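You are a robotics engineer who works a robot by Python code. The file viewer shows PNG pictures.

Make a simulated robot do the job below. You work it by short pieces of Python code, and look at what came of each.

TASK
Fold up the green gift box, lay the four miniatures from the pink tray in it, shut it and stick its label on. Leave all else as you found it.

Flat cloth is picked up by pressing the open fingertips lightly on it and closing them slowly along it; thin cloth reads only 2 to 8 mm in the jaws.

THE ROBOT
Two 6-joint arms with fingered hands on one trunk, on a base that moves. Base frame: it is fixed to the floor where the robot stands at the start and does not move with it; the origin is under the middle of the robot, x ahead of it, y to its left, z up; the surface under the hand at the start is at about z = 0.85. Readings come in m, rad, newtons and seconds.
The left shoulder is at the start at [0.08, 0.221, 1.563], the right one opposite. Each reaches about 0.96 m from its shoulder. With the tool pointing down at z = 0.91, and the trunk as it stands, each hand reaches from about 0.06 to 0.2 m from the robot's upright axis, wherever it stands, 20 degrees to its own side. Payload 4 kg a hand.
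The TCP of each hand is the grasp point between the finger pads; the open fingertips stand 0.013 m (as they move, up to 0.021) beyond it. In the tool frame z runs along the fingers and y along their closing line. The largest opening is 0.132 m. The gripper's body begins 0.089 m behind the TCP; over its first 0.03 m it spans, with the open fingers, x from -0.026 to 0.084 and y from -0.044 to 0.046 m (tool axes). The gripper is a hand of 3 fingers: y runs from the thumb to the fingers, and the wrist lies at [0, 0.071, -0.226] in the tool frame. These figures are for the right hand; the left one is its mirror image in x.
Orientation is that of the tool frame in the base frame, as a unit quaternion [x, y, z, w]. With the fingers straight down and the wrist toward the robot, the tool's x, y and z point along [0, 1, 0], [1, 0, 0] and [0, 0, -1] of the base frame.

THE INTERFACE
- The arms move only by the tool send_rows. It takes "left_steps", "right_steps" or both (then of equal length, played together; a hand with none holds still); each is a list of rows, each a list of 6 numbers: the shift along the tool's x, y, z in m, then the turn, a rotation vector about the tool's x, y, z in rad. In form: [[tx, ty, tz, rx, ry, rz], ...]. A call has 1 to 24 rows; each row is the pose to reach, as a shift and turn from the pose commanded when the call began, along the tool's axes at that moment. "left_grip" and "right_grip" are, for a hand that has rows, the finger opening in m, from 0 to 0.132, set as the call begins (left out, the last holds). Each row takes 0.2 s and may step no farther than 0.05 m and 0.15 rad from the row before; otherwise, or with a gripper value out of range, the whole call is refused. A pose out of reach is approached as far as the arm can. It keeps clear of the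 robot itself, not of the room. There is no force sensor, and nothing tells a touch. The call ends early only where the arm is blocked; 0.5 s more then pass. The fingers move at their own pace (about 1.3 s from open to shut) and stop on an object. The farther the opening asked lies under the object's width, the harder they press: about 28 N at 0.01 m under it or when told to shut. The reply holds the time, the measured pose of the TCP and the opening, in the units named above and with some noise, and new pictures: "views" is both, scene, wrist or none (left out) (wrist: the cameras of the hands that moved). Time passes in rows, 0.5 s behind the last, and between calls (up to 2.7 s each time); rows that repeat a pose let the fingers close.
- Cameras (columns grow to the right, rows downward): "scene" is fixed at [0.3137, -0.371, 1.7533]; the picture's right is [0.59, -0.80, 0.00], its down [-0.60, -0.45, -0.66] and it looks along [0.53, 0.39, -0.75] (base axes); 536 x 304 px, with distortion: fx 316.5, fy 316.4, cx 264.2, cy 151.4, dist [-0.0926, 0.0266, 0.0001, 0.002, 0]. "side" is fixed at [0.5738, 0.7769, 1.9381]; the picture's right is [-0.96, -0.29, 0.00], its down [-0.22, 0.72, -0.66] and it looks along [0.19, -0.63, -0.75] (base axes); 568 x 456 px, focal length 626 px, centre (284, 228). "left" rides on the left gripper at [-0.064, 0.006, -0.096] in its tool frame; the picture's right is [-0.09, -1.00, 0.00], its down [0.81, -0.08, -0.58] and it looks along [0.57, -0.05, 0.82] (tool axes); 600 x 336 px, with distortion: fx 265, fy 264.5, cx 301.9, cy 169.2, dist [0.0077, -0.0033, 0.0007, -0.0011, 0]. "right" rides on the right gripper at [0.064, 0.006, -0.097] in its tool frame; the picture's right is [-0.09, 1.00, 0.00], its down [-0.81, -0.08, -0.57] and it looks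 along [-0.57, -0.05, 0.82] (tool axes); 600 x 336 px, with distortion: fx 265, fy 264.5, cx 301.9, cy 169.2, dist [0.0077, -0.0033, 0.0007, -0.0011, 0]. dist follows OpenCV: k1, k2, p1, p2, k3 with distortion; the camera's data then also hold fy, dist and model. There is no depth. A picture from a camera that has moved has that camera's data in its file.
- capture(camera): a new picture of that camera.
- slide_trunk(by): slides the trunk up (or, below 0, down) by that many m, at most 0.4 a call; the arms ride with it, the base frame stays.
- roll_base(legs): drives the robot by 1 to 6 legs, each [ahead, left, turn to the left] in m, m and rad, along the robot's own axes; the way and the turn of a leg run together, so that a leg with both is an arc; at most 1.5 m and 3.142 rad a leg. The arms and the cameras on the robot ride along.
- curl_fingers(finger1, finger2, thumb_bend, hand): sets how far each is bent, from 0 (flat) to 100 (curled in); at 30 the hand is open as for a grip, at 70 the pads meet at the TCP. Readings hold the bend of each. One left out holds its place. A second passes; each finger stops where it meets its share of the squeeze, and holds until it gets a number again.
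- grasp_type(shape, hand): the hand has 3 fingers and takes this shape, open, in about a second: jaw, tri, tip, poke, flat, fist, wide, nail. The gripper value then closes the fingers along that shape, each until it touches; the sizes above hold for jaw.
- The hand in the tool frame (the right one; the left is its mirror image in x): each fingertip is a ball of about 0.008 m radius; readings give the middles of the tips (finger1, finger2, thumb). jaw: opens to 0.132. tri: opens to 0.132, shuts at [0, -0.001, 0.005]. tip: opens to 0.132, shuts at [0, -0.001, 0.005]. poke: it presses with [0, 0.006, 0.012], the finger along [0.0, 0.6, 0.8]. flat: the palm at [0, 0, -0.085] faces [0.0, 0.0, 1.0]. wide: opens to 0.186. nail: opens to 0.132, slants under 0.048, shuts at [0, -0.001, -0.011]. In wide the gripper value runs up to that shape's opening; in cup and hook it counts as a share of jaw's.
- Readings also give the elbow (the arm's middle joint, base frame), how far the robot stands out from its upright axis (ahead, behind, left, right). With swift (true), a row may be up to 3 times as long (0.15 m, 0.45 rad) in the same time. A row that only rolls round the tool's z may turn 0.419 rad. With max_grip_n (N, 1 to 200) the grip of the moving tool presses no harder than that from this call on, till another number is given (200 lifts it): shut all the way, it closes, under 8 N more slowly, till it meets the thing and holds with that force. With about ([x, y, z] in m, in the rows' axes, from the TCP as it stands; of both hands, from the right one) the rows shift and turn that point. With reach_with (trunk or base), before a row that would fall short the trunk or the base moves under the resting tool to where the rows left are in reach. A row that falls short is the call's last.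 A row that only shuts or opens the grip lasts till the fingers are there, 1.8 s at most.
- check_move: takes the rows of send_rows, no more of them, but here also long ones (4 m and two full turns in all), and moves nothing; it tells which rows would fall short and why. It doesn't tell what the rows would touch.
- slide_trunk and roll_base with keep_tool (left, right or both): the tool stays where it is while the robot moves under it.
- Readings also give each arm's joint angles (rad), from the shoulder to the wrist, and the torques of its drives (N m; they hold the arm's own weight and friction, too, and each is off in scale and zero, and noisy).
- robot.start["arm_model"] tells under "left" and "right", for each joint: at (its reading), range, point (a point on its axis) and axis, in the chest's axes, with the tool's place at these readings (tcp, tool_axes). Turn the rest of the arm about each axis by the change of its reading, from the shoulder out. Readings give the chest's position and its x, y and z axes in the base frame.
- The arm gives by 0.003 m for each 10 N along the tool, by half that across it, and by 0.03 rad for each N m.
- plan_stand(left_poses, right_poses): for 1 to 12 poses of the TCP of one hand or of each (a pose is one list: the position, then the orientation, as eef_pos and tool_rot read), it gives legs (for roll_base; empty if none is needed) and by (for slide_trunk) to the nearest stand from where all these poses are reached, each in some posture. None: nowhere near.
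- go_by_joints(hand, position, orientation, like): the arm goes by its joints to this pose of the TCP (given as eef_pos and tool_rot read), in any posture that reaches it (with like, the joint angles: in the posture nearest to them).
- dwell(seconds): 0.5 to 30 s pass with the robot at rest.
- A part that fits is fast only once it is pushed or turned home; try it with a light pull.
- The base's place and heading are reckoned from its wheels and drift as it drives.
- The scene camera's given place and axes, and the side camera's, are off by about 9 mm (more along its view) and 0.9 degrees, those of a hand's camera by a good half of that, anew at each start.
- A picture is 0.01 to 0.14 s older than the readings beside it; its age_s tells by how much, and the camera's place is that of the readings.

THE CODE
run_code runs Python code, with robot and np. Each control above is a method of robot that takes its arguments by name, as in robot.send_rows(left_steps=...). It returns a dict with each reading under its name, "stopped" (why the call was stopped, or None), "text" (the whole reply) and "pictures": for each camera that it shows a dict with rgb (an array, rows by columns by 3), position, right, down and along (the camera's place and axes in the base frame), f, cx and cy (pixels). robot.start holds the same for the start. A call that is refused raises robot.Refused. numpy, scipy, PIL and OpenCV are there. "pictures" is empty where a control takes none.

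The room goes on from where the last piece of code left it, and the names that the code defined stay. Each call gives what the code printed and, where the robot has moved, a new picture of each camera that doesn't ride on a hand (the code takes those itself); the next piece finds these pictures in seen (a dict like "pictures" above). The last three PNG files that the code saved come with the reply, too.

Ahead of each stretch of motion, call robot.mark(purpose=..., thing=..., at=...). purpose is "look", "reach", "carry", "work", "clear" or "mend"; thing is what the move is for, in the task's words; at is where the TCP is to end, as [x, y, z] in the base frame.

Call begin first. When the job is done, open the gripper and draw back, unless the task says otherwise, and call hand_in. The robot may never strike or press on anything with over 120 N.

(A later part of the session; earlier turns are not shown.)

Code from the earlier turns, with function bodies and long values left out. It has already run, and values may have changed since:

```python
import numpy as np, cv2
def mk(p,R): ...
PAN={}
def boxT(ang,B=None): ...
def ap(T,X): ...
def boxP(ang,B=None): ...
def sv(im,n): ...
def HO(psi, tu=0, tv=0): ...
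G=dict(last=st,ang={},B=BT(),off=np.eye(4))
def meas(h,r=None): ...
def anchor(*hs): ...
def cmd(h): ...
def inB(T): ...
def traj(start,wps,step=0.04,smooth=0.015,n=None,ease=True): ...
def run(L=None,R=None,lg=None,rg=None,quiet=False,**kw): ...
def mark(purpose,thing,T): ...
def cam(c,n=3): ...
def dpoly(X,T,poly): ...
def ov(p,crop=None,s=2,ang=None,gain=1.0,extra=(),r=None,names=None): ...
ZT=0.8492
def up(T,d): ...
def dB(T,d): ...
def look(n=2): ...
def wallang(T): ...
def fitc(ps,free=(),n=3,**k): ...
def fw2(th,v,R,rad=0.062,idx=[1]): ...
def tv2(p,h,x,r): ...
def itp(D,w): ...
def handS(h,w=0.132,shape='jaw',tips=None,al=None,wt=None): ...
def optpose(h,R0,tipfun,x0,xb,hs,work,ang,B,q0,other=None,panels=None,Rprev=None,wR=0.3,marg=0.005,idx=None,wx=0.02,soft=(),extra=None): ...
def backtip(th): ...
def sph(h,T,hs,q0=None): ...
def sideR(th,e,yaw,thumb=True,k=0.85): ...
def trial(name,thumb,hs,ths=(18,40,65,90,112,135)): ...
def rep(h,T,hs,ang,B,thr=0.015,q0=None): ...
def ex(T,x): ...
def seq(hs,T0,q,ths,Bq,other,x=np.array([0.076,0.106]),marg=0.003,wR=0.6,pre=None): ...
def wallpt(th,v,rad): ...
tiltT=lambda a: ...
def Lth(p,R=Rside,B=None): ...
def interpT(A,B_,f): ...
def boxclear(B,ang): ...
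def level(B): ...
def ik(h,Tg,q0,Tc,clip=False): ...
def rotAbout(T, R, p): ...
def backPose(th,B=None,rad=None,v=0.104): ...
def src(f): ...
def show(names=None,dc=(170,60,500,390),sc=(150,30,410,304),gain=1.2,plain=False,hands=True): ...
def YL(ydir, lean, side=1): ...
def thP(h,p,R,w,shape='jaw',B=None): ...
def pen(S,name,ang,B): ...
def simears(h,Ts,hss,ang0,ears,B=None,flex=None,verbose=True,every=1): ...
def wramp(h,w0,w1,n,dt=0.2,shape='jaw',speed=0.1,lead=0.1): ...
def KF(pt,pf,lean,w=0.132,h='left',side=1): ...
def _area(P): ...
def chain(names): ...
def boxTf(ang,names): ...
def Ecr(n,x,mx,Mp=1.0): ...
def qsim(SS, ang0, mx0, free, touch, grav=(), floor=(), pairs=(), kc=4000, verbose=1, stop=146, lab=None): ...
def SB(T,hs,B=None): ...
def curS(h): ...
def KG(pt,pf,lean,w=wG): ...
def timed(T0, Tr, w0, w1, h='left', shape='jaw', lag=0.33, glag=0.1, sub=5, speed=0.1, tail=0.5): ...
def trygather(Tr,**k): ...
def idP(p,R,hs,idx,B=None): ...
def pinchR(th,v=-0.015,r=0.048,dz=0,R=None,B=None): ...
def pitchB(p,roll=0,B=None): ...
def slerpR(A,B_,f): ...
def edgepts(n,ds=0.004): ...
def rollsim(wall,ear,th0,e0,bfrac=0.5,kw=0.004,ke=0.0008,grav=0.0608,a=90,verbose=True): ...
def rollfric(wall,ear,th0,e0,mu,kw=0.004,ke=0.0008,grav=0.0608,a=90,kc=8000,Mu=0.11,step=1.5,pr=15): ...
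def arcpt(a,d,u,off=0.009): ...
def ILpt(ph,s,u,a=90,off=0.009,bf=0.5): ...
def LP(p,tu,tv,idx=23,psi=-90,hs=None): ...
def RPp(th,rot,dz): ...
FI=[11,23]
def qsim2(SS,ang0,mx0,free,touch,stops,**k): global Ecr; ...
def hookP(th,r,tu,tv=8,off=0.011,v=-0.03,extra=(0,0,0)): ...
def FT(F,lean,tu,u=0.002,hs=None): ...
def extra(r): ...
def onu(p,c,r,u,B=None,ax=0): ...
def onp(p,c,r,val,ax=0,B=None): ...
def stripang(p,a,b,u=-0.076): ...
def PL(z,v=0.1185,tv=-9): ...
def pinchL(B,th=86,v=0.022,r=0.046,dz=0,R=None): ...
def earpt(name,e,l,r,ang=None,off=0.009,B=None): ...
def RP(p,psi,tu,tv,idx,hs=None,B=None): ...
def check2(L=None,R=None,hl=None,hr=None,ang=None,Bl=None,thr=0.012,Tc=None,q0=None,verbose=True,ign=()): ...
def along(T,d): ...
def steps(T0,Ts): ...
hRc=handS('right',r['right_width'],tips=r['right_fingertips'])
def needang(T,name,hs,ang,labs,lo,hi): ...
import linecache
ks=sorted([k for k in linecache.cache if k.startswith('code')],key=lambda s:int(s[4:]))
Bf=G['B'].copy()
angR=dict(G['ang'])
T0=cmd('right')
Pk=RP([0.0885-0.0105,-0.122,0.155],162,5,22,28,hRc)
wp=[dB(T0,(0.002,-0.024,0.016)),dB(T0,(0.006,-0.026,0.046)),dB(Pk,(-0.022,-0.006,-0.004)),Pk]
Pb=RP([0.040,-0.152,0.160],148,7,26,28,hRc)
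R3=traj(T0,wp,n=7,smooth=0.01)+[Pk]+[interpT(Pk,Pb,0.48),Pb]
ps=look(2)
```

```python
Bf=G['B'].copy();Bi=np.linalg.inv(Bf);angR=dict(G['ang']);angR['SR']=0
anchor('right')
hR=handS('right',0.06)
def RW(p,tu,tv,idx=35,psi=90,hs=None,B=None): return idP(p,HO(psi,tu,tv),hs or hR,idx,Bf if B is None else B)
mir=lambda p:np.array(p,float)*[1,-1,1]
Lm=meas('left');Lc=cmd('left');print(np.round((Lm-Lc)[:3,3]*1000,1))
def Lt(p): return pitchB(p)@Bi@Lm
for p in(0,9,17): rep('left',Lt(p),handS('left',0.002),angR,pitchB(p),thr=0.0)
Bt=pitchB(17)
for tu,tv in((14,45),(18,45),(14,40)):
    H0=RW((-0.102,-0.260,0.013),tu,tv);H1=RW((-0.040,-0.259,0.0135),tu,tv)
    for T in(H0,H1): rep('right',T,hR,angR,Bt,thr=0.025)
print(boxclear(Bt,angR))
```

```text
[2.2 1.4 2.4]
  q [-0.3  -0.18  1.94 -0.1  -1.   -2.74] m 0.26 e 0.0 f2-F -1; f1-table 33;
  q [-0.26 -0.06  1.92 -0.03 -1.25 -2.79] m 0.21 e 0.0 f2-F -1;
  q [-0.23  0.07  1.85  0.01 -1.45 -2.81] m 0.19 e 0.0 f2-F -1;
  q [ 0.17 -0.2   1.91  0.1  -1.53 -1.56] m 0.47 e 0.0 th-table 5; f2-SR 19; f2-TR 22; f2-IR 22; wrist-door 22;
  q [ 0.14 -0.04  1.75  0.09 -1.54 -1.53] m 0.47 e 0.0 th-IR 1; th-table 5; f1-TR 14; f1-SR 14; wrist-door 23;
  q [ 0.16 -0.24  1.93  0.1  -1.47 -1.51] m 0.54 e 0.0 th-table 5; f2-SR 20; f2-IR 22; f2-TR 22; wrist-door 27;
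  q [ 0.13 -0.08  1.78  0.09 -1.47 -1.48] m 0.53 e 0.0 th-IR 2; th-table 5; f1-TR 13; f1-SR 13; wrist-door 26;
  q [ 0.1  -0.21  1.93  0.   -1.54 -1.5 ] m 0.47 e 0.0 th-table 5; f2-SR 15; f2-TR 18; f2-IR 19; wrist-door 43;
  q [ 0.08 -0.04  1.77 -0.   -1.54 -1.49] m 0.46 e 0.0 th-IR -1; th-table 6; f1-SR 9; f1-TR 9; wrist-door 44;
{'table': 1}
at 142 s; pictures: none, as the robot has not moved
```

```python
def wingpath(B):
    f=lambda p,tu,tv,idx:RW(mir(p),tu,tv,idx,B=B)
    H0=f((-0.102,0.260,0.013),16,45,35);H1=f((-0.040,0.259,0.0135),16,45,35)
    Wt=[f(arcpt(a,0.135,u),tu,tv,35) for a,u,tu,tv in[(18,-0.038,16,45),(36,-0.034,16,45),(54,-0.030,17,44),(72,-0.028,19,42),(88,-0.028,20,40)]]
    Lo=[f((-0.025,0.15,0.183),20,40,23),f((-0.018,0.230,0.165),19,37,23),f((-0.014,0.262,0.132),18,34,23)]
    U=[f((-0.016,0.272,0.105),17,32,FI),f((-0.016,0.268,0.076),16,31,FI),f((-0.016,0.252,0.080),16,31,FI),f((-0.014,0.231,0.103),17,34,FI),f((-0.012,0.194,0.126),18,37,FI),f((-0.010,0.155,0.138),19,39,FI),f(ILpt(0,0.054,-0.01),19,40,FI)]
    V=[f(ILpt(ph,s,-0.01)+[0,0,dz],tu,tv,FI) for ph,s,dz,tu,tv in[(20,0.053,0.001,18,39),(40,0.052,0.002,17,37),(60,0.051,0.003,16,34),(78,0.050,0.0035,15,30)]]
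    Y=[f((0.001,0.0655,0.096),15,28,FI),f((-0.001,0.059,0.080),16,18,FI),f((-0.003,0.056,0.0615),17,8,FI)]
    return H0,H1,Wt,Lo,U,V,Y
for sh in(0,0.02,0.035):
    B=Bf@mk([0,sh,0],np.eye(3));H0,H1,Wt,Lo,U,V,Y=wingpath(B)
    print('shift',sh)
    check2(L=[B@Bi@Lm],R=[H0,H1]+Wt+Lo+U+V+Y,hr=hR,Bl=B,ang=dict(angR,SR=0),thr=0.03,ign=[(h,k) for h in'lr' for k in('F','SR','TR','IR','table','eFR','eBR')])
```

```text
shift 0
n 24 jointmargin {'left': (0.26, 5, 23), 'right': (0.19, 4, 23)} maxdq {'left': 0.0, 'right': 0.22} qend {'left': [-0.3, -0.18, 1.94, -0.1, -1.0, -2.74], 'right': [-0.54, 0.21, 1.56, -0.63, -1.82, -1.04]}
   r wrist-door 4@10 ; r body-door 20@10 ; r fore-door 21@10 ; LR - 38@23,wrist,wrist
shift 0.02
n 24 jointmargin {'left': (0.19, 5, 23), 'right': (0.18, 4, 23)} maxdq {'left': 0.0, 'right': 0.22} qend {'left': [-0.23, -0.2, 1.96, -0.05, -0.99, -2.82], 'right': [-0.58, 0.24, 1.52, -0.63, -1.83, -1.0]}
   r wrist-door 24@10 ; LR - 38@23,wrist,wrist
shift 0.035
n 24 jointmargin {'left': (0.13, 5, 23), 'right': (0.17, 4, 23)} maxdq {'left': 0.0, 'right': 0.22} qend {'left': [-0.19, -0.21, 1.96, -0.01, -0.99, -2.87], 'right': [-0.6, 0.26, 1.49, -0.63, -1.84, -0.98]}
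   LR - 38@23,wrist,wrist
at 142 s; pictures: none, as the robot has not moved
```

```python
Bn0=Bf@mk([0,0.024,0],np.eye(3));GL=Bi@Lm
offL=np.eye(4);offL[:3,3]=-(Lm-Lc)[:3,3]*[0.7,0.7,0]
def Bpath(f): return pitchB(18.5*f,B=Bf@mk([0,0.024*f,0],np.eye(3)))
H0,H1,Wt,Lo,U,V,Y=wingpath(Bn0)
Hm=RW((-0.085,-0.258,0.085),15,42,35,psi=100,B=Bn0)
Hw=RW((-0.02,-0.205,0.125),11,34,35,psi=124,B=Bf)
R4=traj(cmd('right'),[Hw,Hm,H0],n=12,smooth=0.02)
fs=[0,0,0,0,0.08,0.24,0.45,0.66,0.85,0.96,1,1]
L4=[Lc]*3+[offL@Bpath(f)@GL for f in fs[3:]]
print(steps(cmd('right'),R4),steps(Lc,L4))
hr=[handS('right',0.06)]*12
check2(L4,R4,hr=hr,Bl=[Bpath(f) for f in fs],ang=angR,thr=0.02,ign=(('l','F'),))
```

```text
(np.float64(0.0283), 0.106) (np.float64(0.0124), 0.068)
n 12 jointmargin {'left': (0.14, 5, 9), 'right': (0.42, 4, 8)} maxdq {'left': 0.11, 'right': 0.08} qend {'left': [-0.17, 0.08, 1.86, 0.04, -1.48, -2.86], 'right': [0.09, -0.23, 1.93, 0.08, -1.49, -1.46]}
   r th-table 5@11 ; r f2-SR 18@11 ; r th-IR 18@9 ; LR - 99@0,body,f2
at 142 s; pictures: none, as the robot has not moved
```

```python
mark('reach','right side wing of the green gift box',R4[-1])
r=run(L4,R4,rg=0.06)
G['B']=Bpath(1)
ps=look(2)
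fitc(ps,('F','B','lid','eFR','eBR','SR'),4,tilt=True)
show()
```

```text
left t 144.8 pos [-59.6  48.4  97.4] err [-0.3  0.8  0.9] rot [0.  0.1 0. ] w 0.0014 tips [[-67.5, 59.6, 93.2], [-66.4, 36.0, 98.4], [-53.6, 47.7, 92.9]] q [-0.17  0.07  1.87  0.04 -1.49 -2.86] tq [ 0.99  9.91  7.5  -0.13  0.37  0.09]
right t 144.8 pos [-104.3 -211.5   43.3] err [-1.2 -0.4  0. ] rot [ 0.2  0.4 -0.2] w 0.0598 tips [[-114.5, -179.0, 64.6], [-91.5, -184.1, 69.1], [-104.1, -236.4, 13.1]] q [ 0.09 -0.24  1.95  0.09 -1.5  -1.46] tq [0.23 4.86 6.76 0.03 0.13 0.06]
fit: shift [ 0.2 88.2 26.1] rot [-0.25 17.93 -0.63] {'F': (85.9, 142), 'B': (85.4, 59), 'lid': (0.8, 0), 'eFR': (80.5, 73), 'eBR': (77.0, 56), 'SR': (0.2, 37)} med 0.33 799
fit: shift [ 0.3 88.1 26. ] rot [-0.25 17.93 -0.65] {'F': (85.8, 141), 'B': (85.4, 60), 'lid': (0.8, 0), 'eFR': (80.5, 73), 'eBR': (77.1, 55), 'SR': (0.3, 37)} med 0.33 794
fit: shift [ 0.3 88.2 26. ] rot [-0.24 17.9  -0.65] {'F': (85.8, 142), 'B': (85.4, 60), 'lid': (0.8, 0), 'eFR': (80.5, 73), 'eBR': (77.1, 56), 'SR': (0.3, 37)} med 0.33 798
fit: shift [ 0.3 88.2 26. ] rot [-0.25 17.92 -0.65] {'F': (85.9, 142), 'B': (85.4, 60), 'lid': (0.8, 0), 'eFR': (80.5, 73), 'eBR': (77.1, 55), 'SR': (0.3, 37)} med 0.33 798
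at 145 s; pictures: scene, side, a.png, b.png
```

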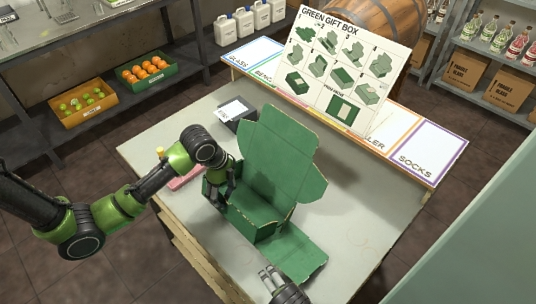

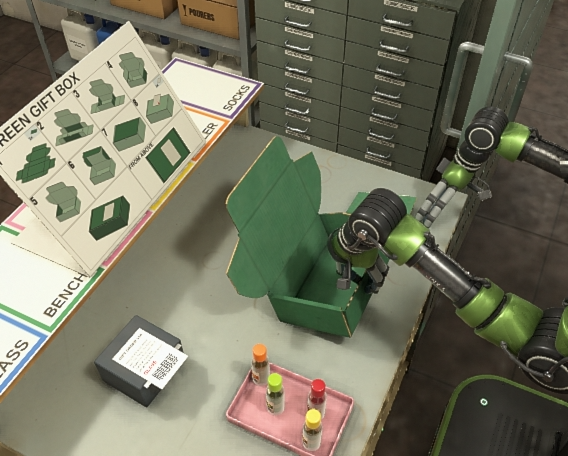

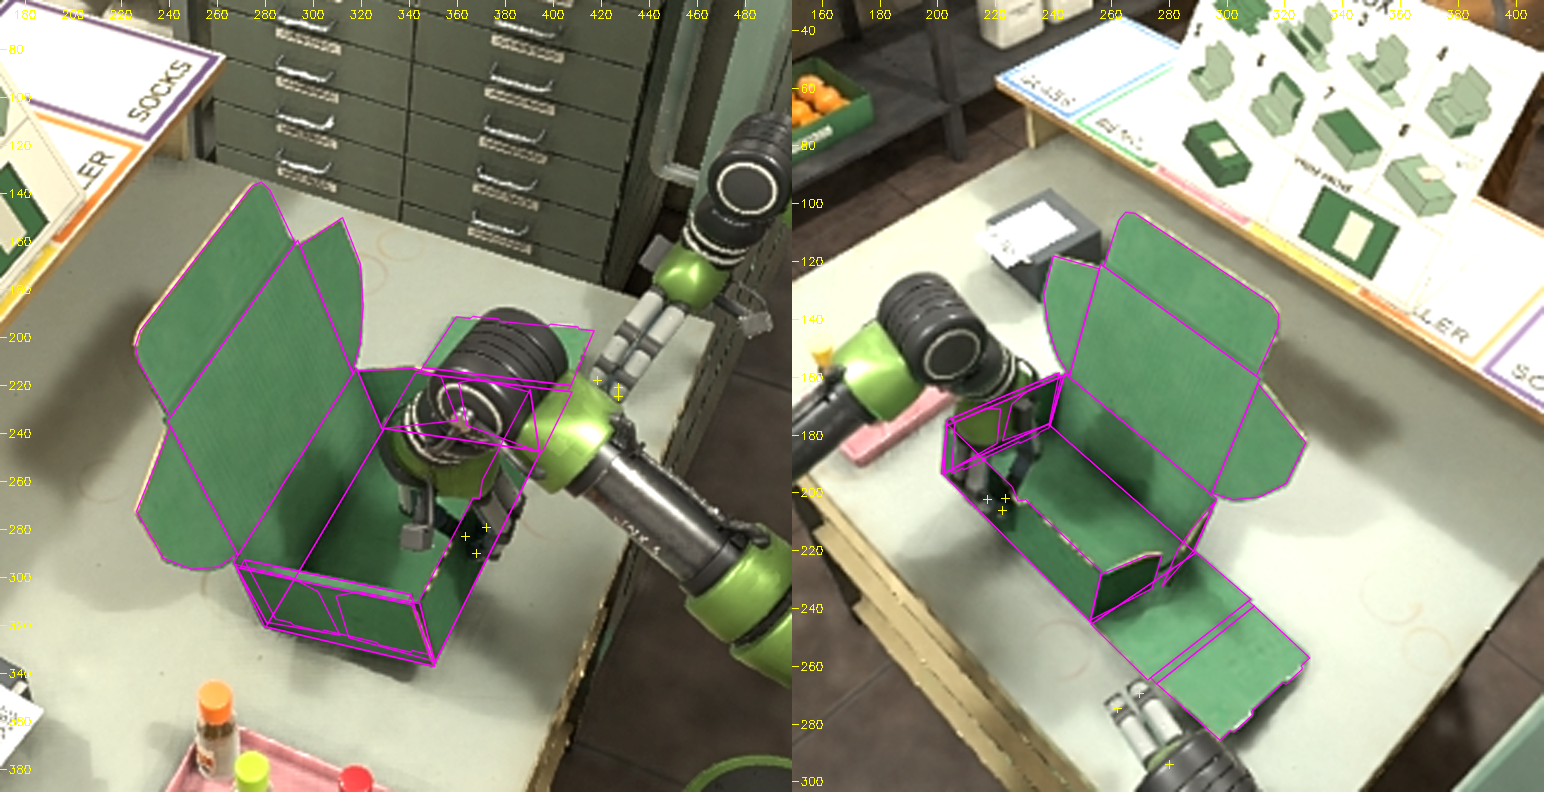

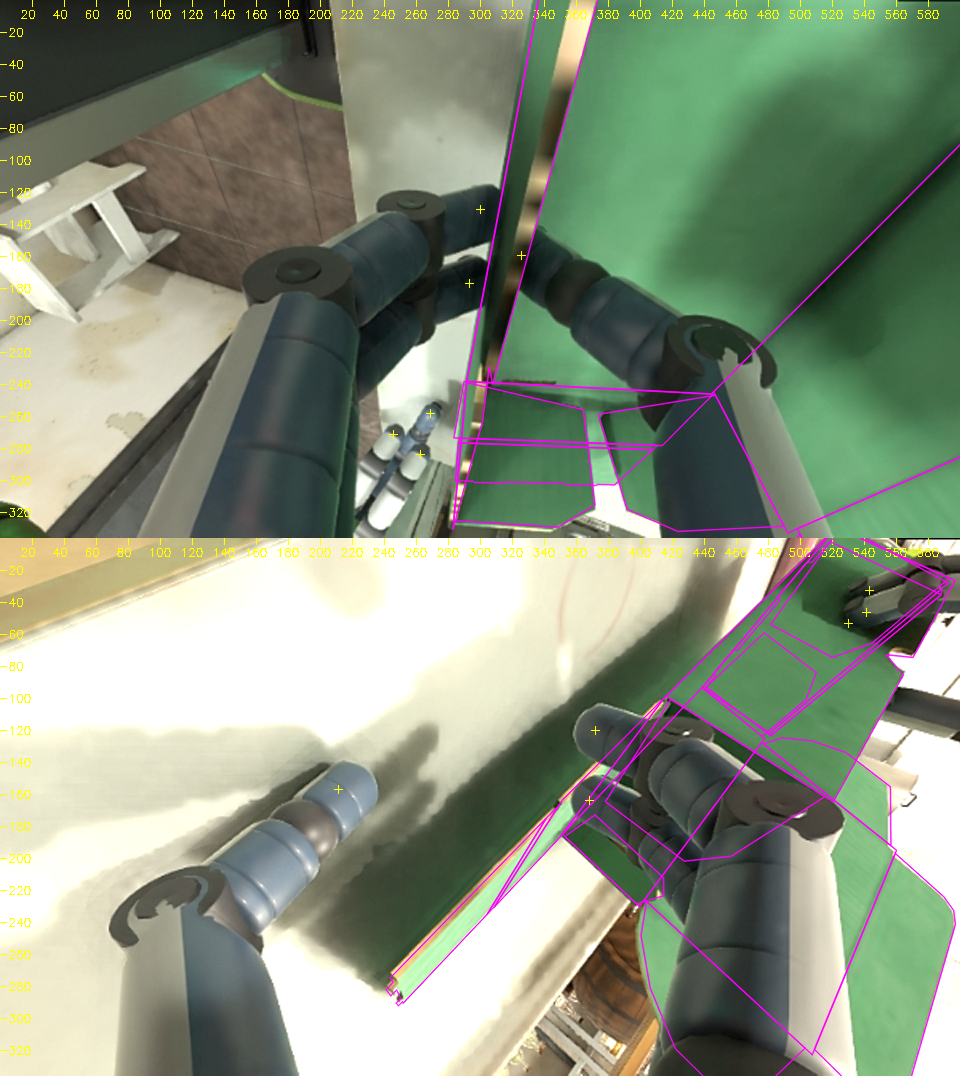

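```python
Bn=G['B'].copy();angT=dict(G['ang']);Bq=level(Bn);be=ap(Bn,[0.0785,0,0]);Bf=Bq.copy();Bf[:2,3]=(be-Bq[:3,0]*0.0785)[:2];Bi=np.linalg.inv(Bf);G['B']=Bf.copy()
print(np.round((np.linalg.inv(Bn0)@Bf)[:3,3]*1000,1),np.round(be[2]-ZT,4))
anchor('right');angR=dict(angT,SR=0)
r=G['last'];hR=handS('right',r['right_width'],tips=r['right_fingertips'])
H0,H1,Wt,Lo,U,V,Y=wingpath(Bf)
T0=cmd('right')
for f in(0.3,0.6,1): rep('right',interpT(T0,H1,f),hR,angT,Bn,thr=0.02)
Td=traj(H1,Wt,step=0.004,smooth=0.006)+traj(Wt[-1],Lo,step=0.004,smooth=0.015)
SS=[SB(T,hR,Bf) for T in Td]
o,m=qsim(SS,{**angR,'SR':12,'TR':0,'IR':0},{'SR':10},['SR','TR','IR'],['SR','TR','IR'],grav=['SR','IR'],verbose=6)
Ld=up(Lm.copy(),0);Ld=Bf@GL;Ld=up(Ld,-0.005)
print(np.round(inB(Ld)[:3,3]*1000,1),np.round(GL[:3,3]*1000,1),np.round((np.linalg.inv(Bn)@meas('left'))[:3,3]*1000,1))
check2(L=[Ld],R=Td,hr=hR,ang=[{**a,'eFR':max(80,a['SR']),'eBR':max(76,a['SR'])} for a in o],thr=0.03,ign=(('l','F'),))
```

```text
[ 0.9 -0.6  0. ] 0.0019
  q [ 0.08 -0.18  1.88  0.08 -1.5  -1.44] m 0.5 e 0.0 th-table 5; f2-IR 9; f2-TR 9; f2-SR 9; wrist-door 47;
  q [ 0.07 -0.13  1.84  0.08 -1.5  -1.43] m 0.5 e 0.0 f1-SR 4; th-table 5; f1-TR 6; f1-IR 7; wrist-door 48;
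  q [ 0.07 -0.07  1.78  0.08 -1.5  -1.43] m 0.51 e 0.0001 th-table 6; th-IR 8; f1-TR 8; f1-SR 8; wrist-door 49;
0 SR 9 TR 4 IR 4 | IR:s30(-49,-290,-10) 0.9N
6 SR 16 TR 6 IR 5 | IR:s31(-44,-280,-10) 1.1N
12 SR 26 TR 5 IR 5 | IR:s35(-35,-255,-9) 1.3N
18 SR 36 TR 5 IR 5 | IR:s35(-33,-255,-9) 1.3N
24 SR 46 TR 5 IR 5 | IR:s35(-31,-255,-9) 1.3N
30 SR 56 TR 5 IR 5 | IR:s35(-29,-255,-9) 1.3N
36 SR 66 TR 5 IR 5 | IR:s35(-28,-256,-9) 1.2N
42 SR 76 TR 5 IR 5 | IR:s35(-28,-255,-9) 1.2N
48 SR 84 TR 5 IR 5 | IR:s35(-28,-257,-9) 1.2N
54 SR 75 TR 5 IR 4 | IR:s35(-31,-259,-9) 0.9N
60 SR 66 TR 4 IR 4 | IR:s35(-33,-266,-9) 0.7N
66 SR 58 TR 4 IR 4 | IR:s35(-35,-275,-9) 0.4N
72 SR 50 TR 3 IR 3 | IR:s35(-35,-286,-9) 0.2N
78 SR 40 TR 3 IR 3 | 
84 SR 40 TR 3 IR 3 | 
90 SR 40 TR 3 IR 3 | 
96 SR 40 TR 3 IR 3 | 
100 SR 40 TR 3 IR 3 | 
[-81.5  24.8  43.2] [-81.5  24.8  48.2] [-83.5  24.   48.2]
n 101 jointmargin {'left': (0.15, 5, 0), 'right': (0.18, 4, 47)} maxdq {'left': 0.0, 'right': 0.01} qend {'left': [-0.21, -0.2, 1.94, -0.03, -0.98, -2.85], 'right': [0.11, -0.02, 1.96, -0.1, -1.69, -1.5]}
   r th-IR -0@8 ; r th-table 8@0 ; r f1-IR 10@99 ; r f2-IR 20@100 ; l f1-base 28@0 ; l f1-table 29@0 ; LR - 88@48,body,f1
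at 145 s; pictures: none, as the robot has not moved
```

```python
Ra=traj(T0,[H1],n=3,smooth=0,ease=False);Rb=traj(H1,Wt,n=9,smooth=0.006);Rc=traj(Wt[-1],Lo,n=7,smooth=0.015)
Rb=[interpT(H1,Rb[0],0.5)]+Rb
L0=cmd('left');Lf=lambda p:offL@pitchB(p,B=Bn0)@GL
Lb=[L0]*3+[Lf(12.5),Lf(6),Lf(0.8),up(Lf(0),-0.0045)]
print(steps(T0,Ra+Rb+Rc),steps(L0,Lb))
mark('work','right side wall of the green gift box',Rc[-1])
r=run(Lb,Ra+Rb+Rc)
G['ang'].update(SR=38,TR=1,IR=1)
ps=look();fitc(ps,('F','B','lid','eFR','eBR','SR','IR'),n=4);show()
```

```text
(np.float64(0.0332), 0.037) (np.float64(0.019), 0.113)
left t 150.1 pos [-82.   22.6  49.3] err [ 2.1 -0.8  5.6] rot [ 0.3 -0.2  0.3] w 0.0014 tips [[-88.2, 33.8, 42.8], [-86.9, 9.7, 47.8], [-74.8, 22.1, 47.0]] q [-0.23 -0.21  1.97 -0.05 -0.99 -2.82] tq [ 0.88  1.37  4.73 -0.39 -0.45 -0.15]
right t 150.1 pos [ -26.8 -293.4  114.2] err [0.1 0.3 2.7] rot [ 0.  -0.3 -0. ] w 0.0594 tips [[-37.0, -257.1, 128.4], [-14.3, -261.6, 134.6], [-26.0, -323.7, 89.4]] q [ 0.11 -0.03  1.99 -0.1  -1.7  -1.5 ] tq [-0.27  8.12  5.97 -0.06  0.16  0.12]
fit: shift [-1.5 90.5  0. ] rot [0.   0.   2.01] {'F': (86.4, 87), 'B': (84.7, 64), 'lid': (0.7, 0), 'eFR': (81.5, 80), 'eBR': (77.6, 86), 'SR': (34.7, 70), 'IR': (1.7, 74)} med 0.29 824
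fit: shift [-1.5 90.5  0. ] rot [0.   0.   2.02] {'F': (86.4, 87), 'B': (84.8, 63), 'lid': (0.5, 0), 'eFR': (81.4, 80), 'eBR': (77.5, 87), 'SR': (34.7, 71), 'IR': (1.7, 74)} med 0.29 824
fit: shift [-1.5 90.5  0. ] rot [0.   0.   2.02] {'F': (86.4, 87), 'B': (84.8, 63), 'lid': (0.6, 0), 'eFR': (81.4, 81), 'eBR': (77.6, 85), 'SR': (34.7, 71), 'IR': (1.7, 74)} med 0.29 825
fit: shift [-1.5 90.5  0. ] rot [0.   0.   2.03] {'F': (86.4, 87), 'B': (84.8, 63), 'lid': (0.5, 0), 'eFR': (81.4, 80), 'eBR': (77.6, 84), 'SR': (34.7, 71), 'IR': (1.9, 74)} med 0.29 823
at 150 s; pictures: scene, side, a.png, b.png
```

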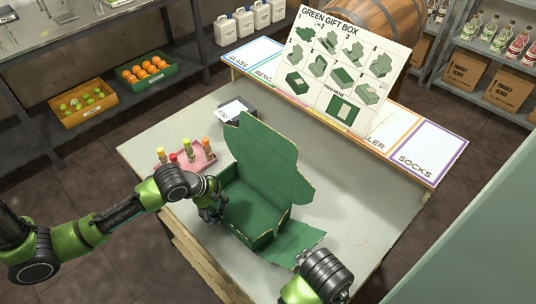

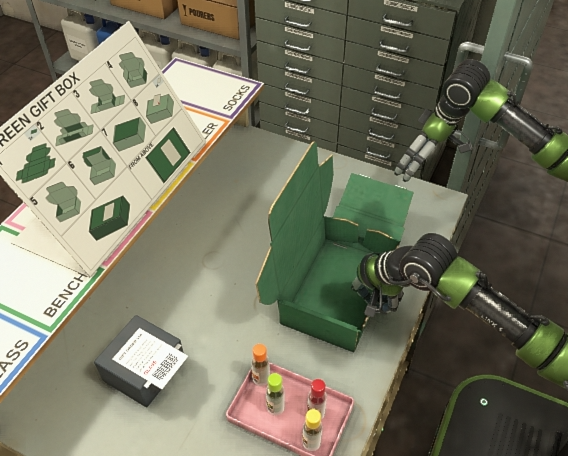

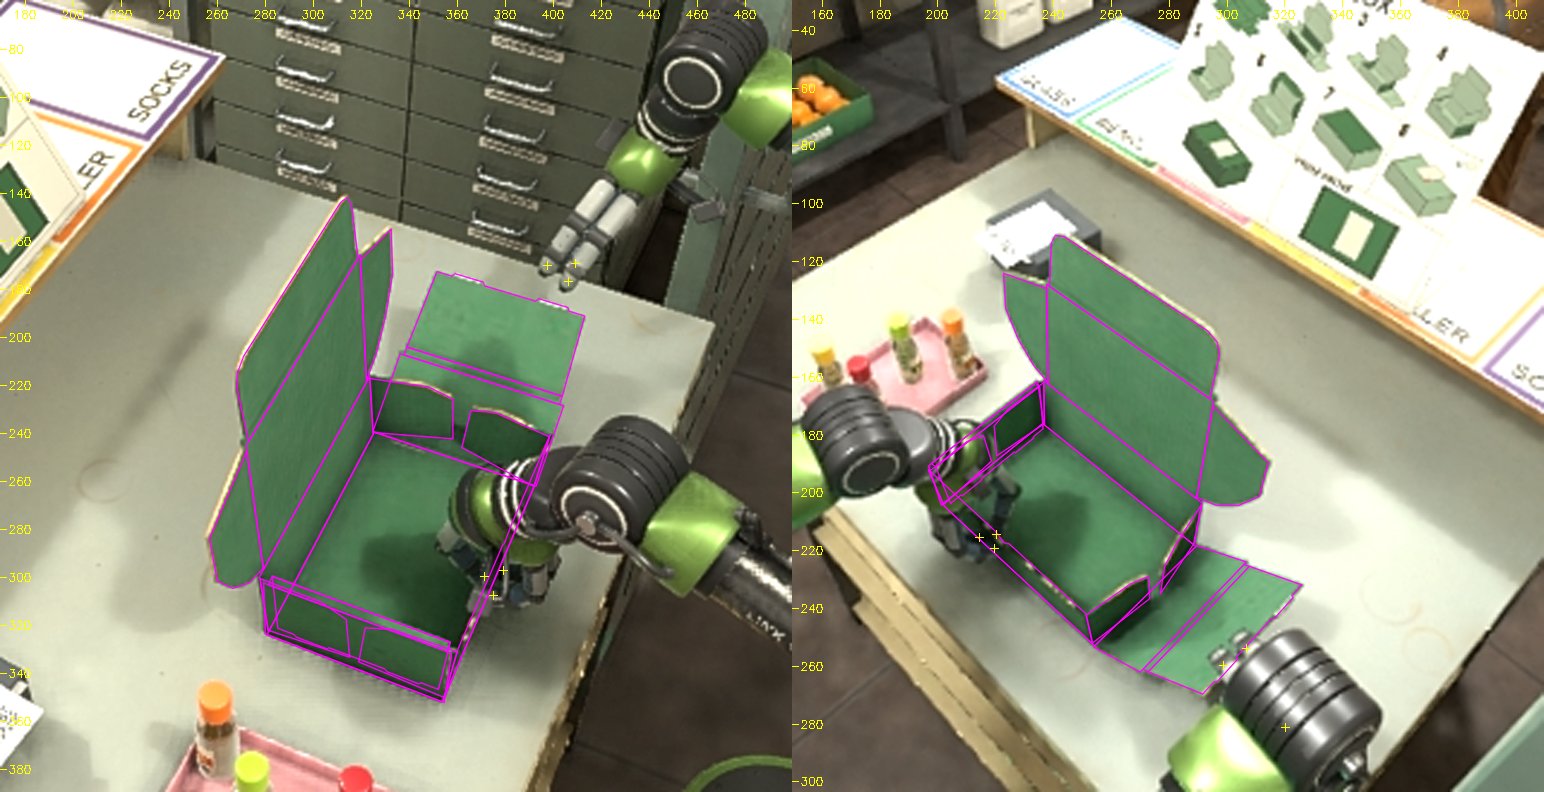

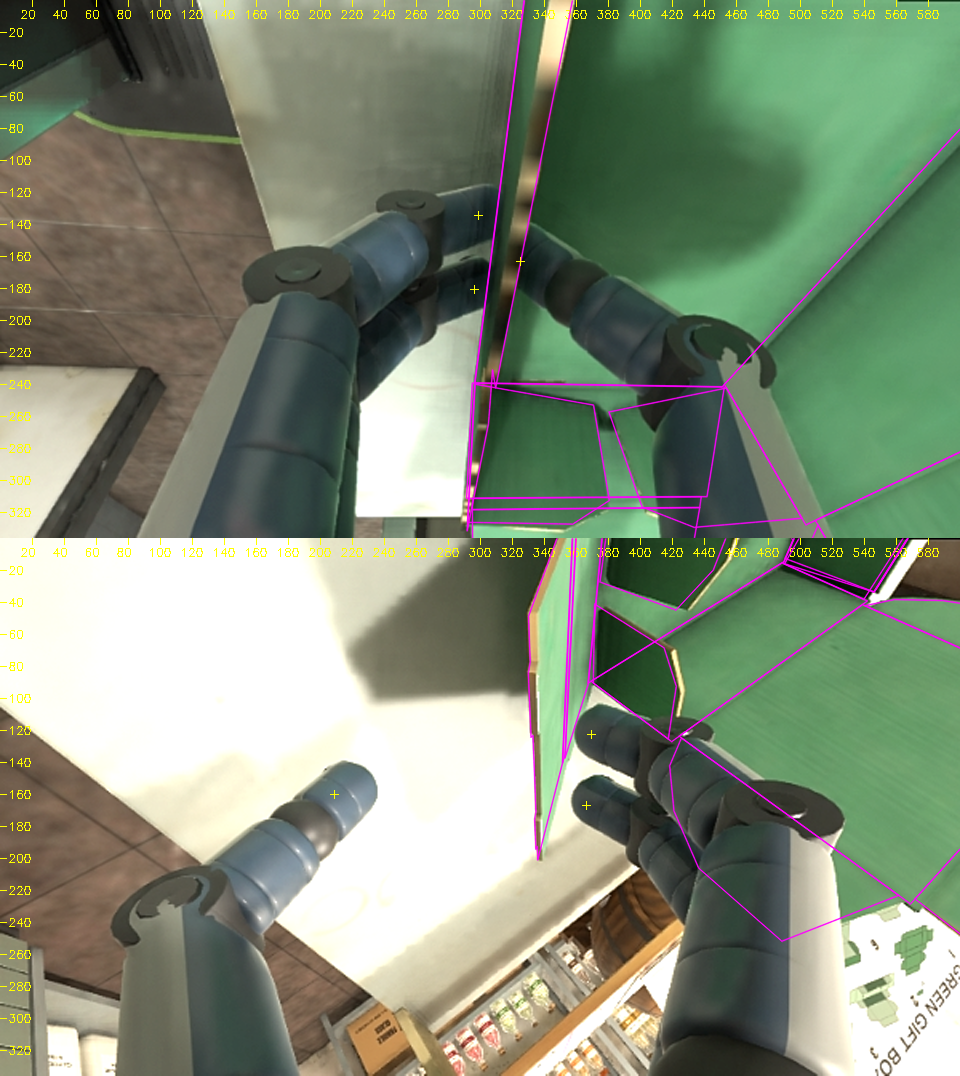

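```python
Bf=G['B'].copy();Bi=np.linalg.inv(Bf);G['ang'].update(TR=0.9,IR=0.9);angR=dict(G['ang'])
anchor('right');T0=cmd('right')
H0,H1,Wt,Lo,U,V,Y=wingpath(Bf)
Td=traj(T0,U+V,step=0.003,smooth=0.005);SS=[SB(T,hR,Bf) for T in Td]
o,m=qsim2(SS,angR,{'SR':75},['SR','TR','IR'],['SR','TR','IR'],{'SR':91},grav=['SR','IR'],verbose=7)
check2(R=Td,hr=hR,ang=[{**a,'eFR':max(80,a['SR']),'eBR':max(76,a['SR'])} for a in o],thr=0.025,ign=(('l','F'),))
Rd=traj(T0,U+V,step=0.026,smooth=0.005);print(len(Rd),steps(T0,Rd))
```

```text
0 SR 36 TR -0 IR -0 | 
7 SR 36 TR -0 IR -0 | 
14 SR 36 TR -0 IR -0 | 
21 SR 36 TR -0 IR -0 | IR:s7(-33,-296,-6) 0.0N
28 SR 42 TR 1 IR 1 | IR:s6(-36,-294,-8) 0.2N
35 SR 48 TR 2 IR 2 | IR:s7(-32,-285,-10) 0.5N
42 SR 54 TR 4 IR 3 | IR:s7(-31,-283,-10) 0.7N
49 SR 60 TR 4 IR 4 | IR:s7(-30,-283,-10) 0.9N
56 SR 67 TR 5 IR 4 | IR:s7(-29,-281,-10) 0.8N
63 SR 75 TR 5 IR 5 | IR:s11(-22,-258,-9) 1.2N
70 SR 84 TR 5 IR 5 | IR:s11(-21,-258,-9) 1.2N
77 SR 91 TR 7 IR 6 | IR:s11(-21,-258,-8) 2.1N
84 SR 91 TR 26 IR 8 | IR:s11(-21,-259,-8) 2.6N
91 SR 91 TR 47 IR 8 | IR:s11(-22,-259,-8) 2.6N
98 SR 91 TR 61 IR 8 | IR:s11(-22,-258,-8) 2.6N
100 SR 91 TR 64 IR 8 | IR:s11(-22,-258,-8) 2.6N
n 101 jointmargin {'left': (0.17, 5, 0), 'right': (0.26, 4, 100)} maxdq {'left': 0.0, 'right': 0.01} qend {'left': [-0.22, -0.2, 1.95, -0.04, -0.98, -2.83], 'right': [-0.38, 0.15, 1.73, -0.25, -1.75, -1.13]}
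   r f1-IR -1@94 ; r f2-IR 2@34 ; r th-SR 7@100 ; r th-TR 10@100 ; r th-eFR 11@100 ; r th-IR 18@100 ; r th-eBR 19@100 ; r wrist-door 29@6 ; LR - 86@100,th,f1
13 (np.float64(0.0252), 0.064)
at 150 s; pictures: none, as the robot has not moved
```

```python
mark('work','right inner wall of the green gift box',Rd[-1])
r=run(R=Rd)
G['ang'].update(SR=90,TR=36,IR=38,eFR=90,eBR=90)
ps=look();fitc(ps,('F','B','lid','eFR','eBR','SR','IR'),n=4);show()
```

```text
right t 153.2 pos [ -12.4 -105.5   92. ] err [-1.1 -0.5 -1. ] rot [-0.1  0.2 -0.1] w 0.0609 tips [[-23.5, -66.7, 105.8], [0.3, -72.1, 109.4], [-12.1, -137.6, 69.5]] q [-0.38  0.14  1.74 -0.25 -1.76 -1.13] tq [-0.59 11.44  5.56 -0.09  0.23  0.  ]
fit: shift [-1.8 91.8  0. ] rot [0.   0.   2.39] {'F': (86.0, 59), 'B': (85.0, 39), 'lid': (-0.0, 0), 'eFR': (89.6, 28), 'eBR': (99.0, 10), 'SR': (86.1, 43), 'IR': (50.4, 74)} med 0.39 657
fit: shift [-1.8 91.8  0. ] rot [0.   0.   2.39] {'F': (86.0, 58), 'B': (85.0, 39), 'lid': (0.0, 0), 'eFR': (89.6, 30), 'eBR': (99.4, 11), 'SR': (86.1, 43), 'IR': (50.4, 73)} med 0.39 658
fit: shift [-1.9 91.8  0. ] rot [0.   0.   2.38] {'F': (86.0, 58), 'B': (84.9, 39), 'lid': (0.1, 0), 'eFR': (89.6, 28), 'eBR': (99.5, 11), 'SR': (86.1, 43), 'IR': (50.4, 73)} med 0.39 656
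fit: shift [-1.9 91.8  0. ] rot [0.   0.   2.39] {'F': (86.0, 58), 'B': (85.0, 39), 'lid': (-0.0, 0), 'eFR': (89.6, 29), 'eBR': (99.5, 11), 'SR': (86.2, 43), 'IR': (50.4, 73)} med 0.39 658
at 153 s; pictures: scene, side, a.png, b.png
```

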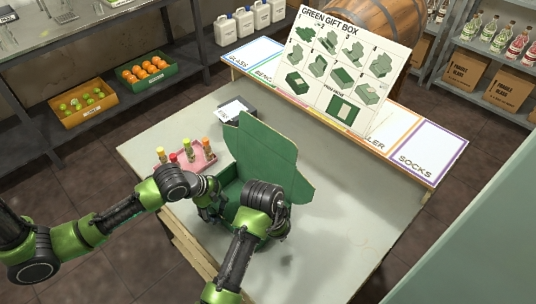

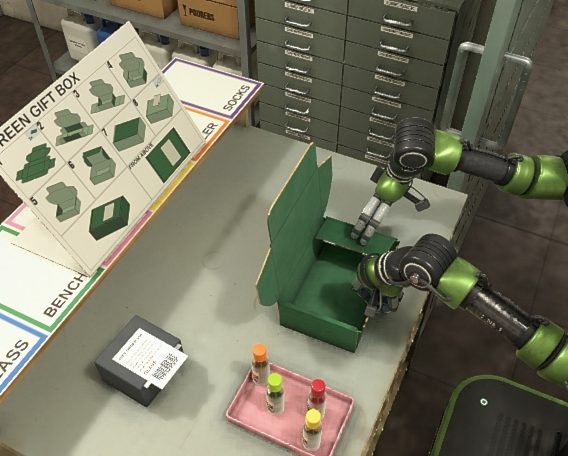

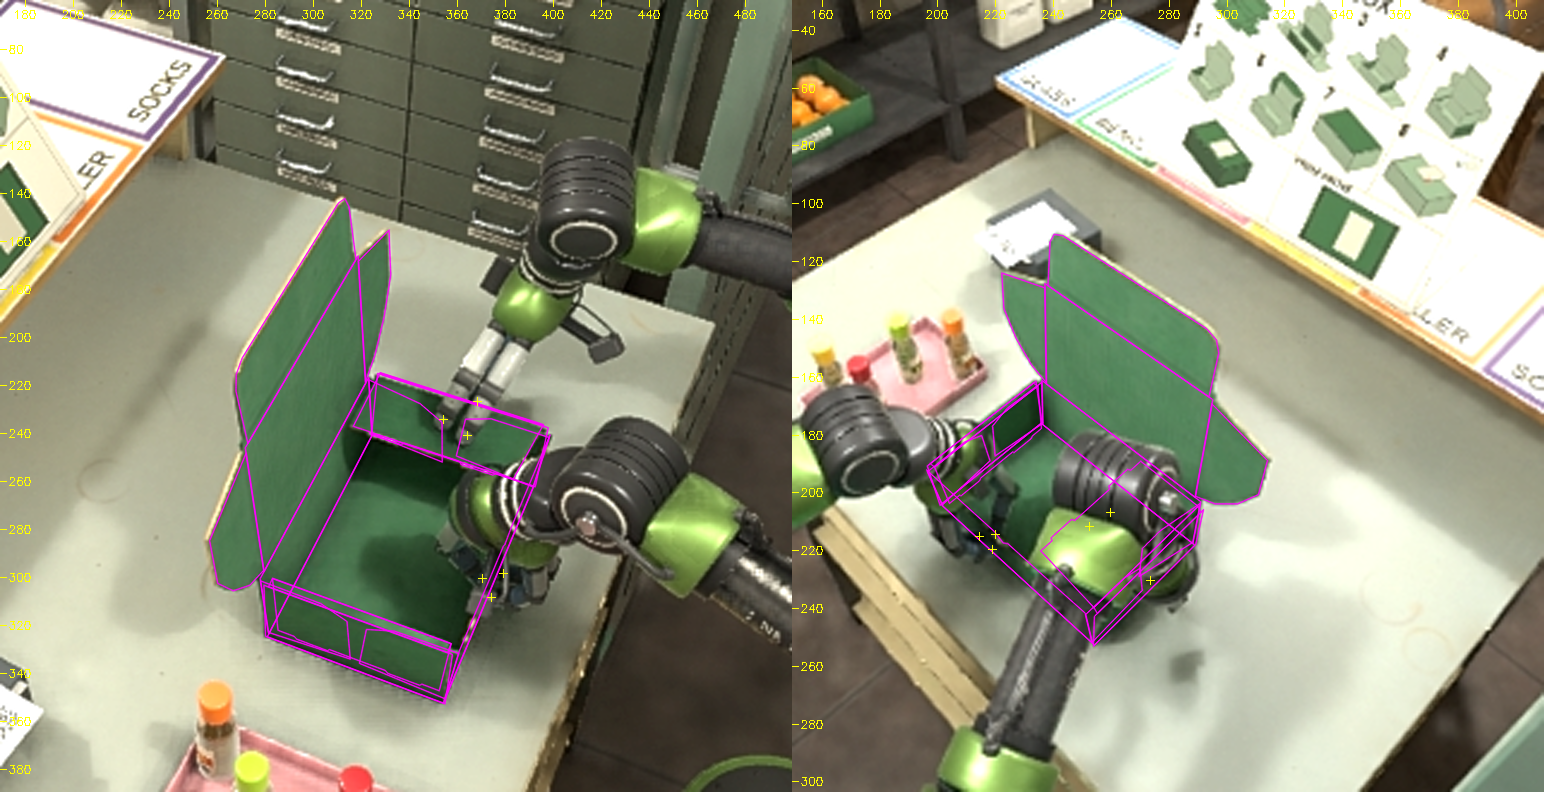

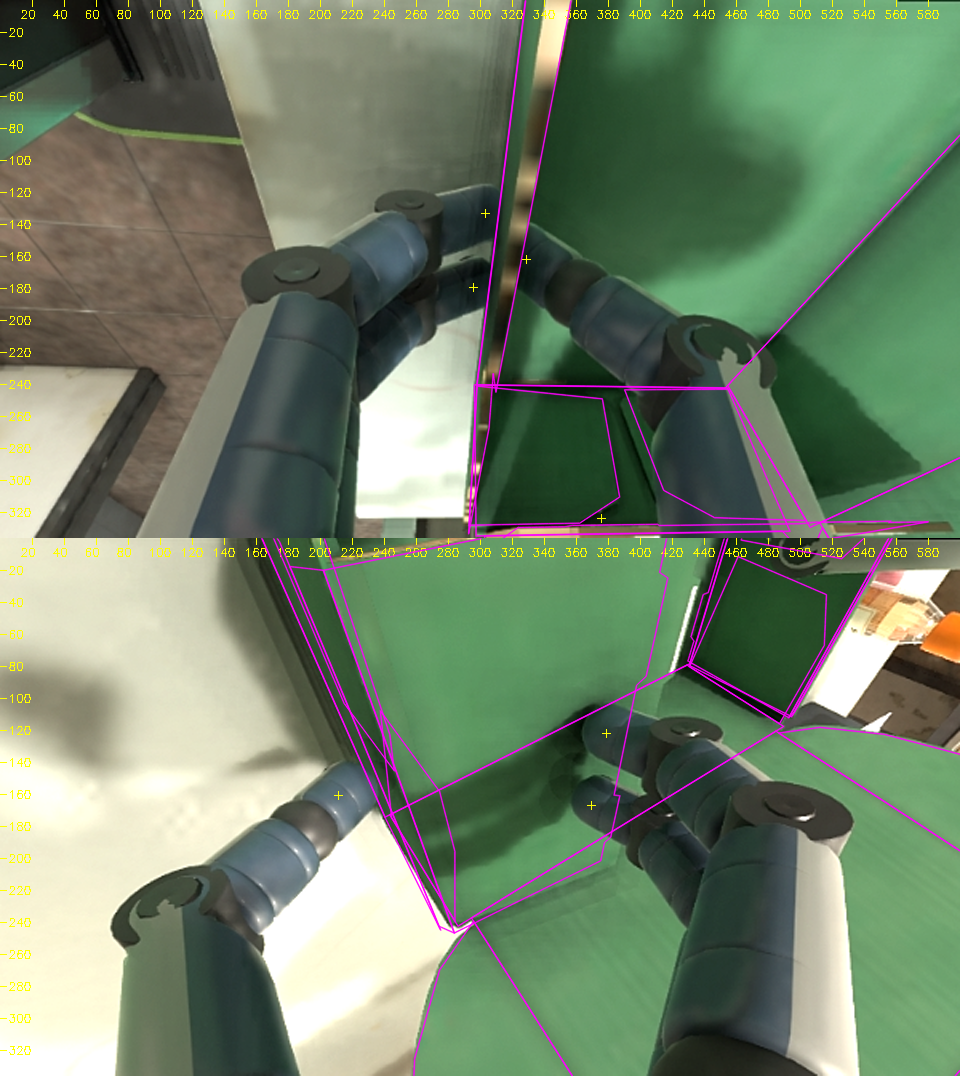

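```python
pl=cam('left',4);pr=cam('right',4);psd=cam('side',4)
a=ov(pl,(260,200,600,336),4,gain=3.0,names=[]);sv(a,'a.png')
sv(ov(pr,(100,0,480,270),3.5,gain=1.3,names=[]),'b.png')
sv(ov(psd,(300,190,420,280),10,gain=1.8,names=[]),'c.png')
```

```text
at 153 s; pictures: a.png, b.png, c.png
```

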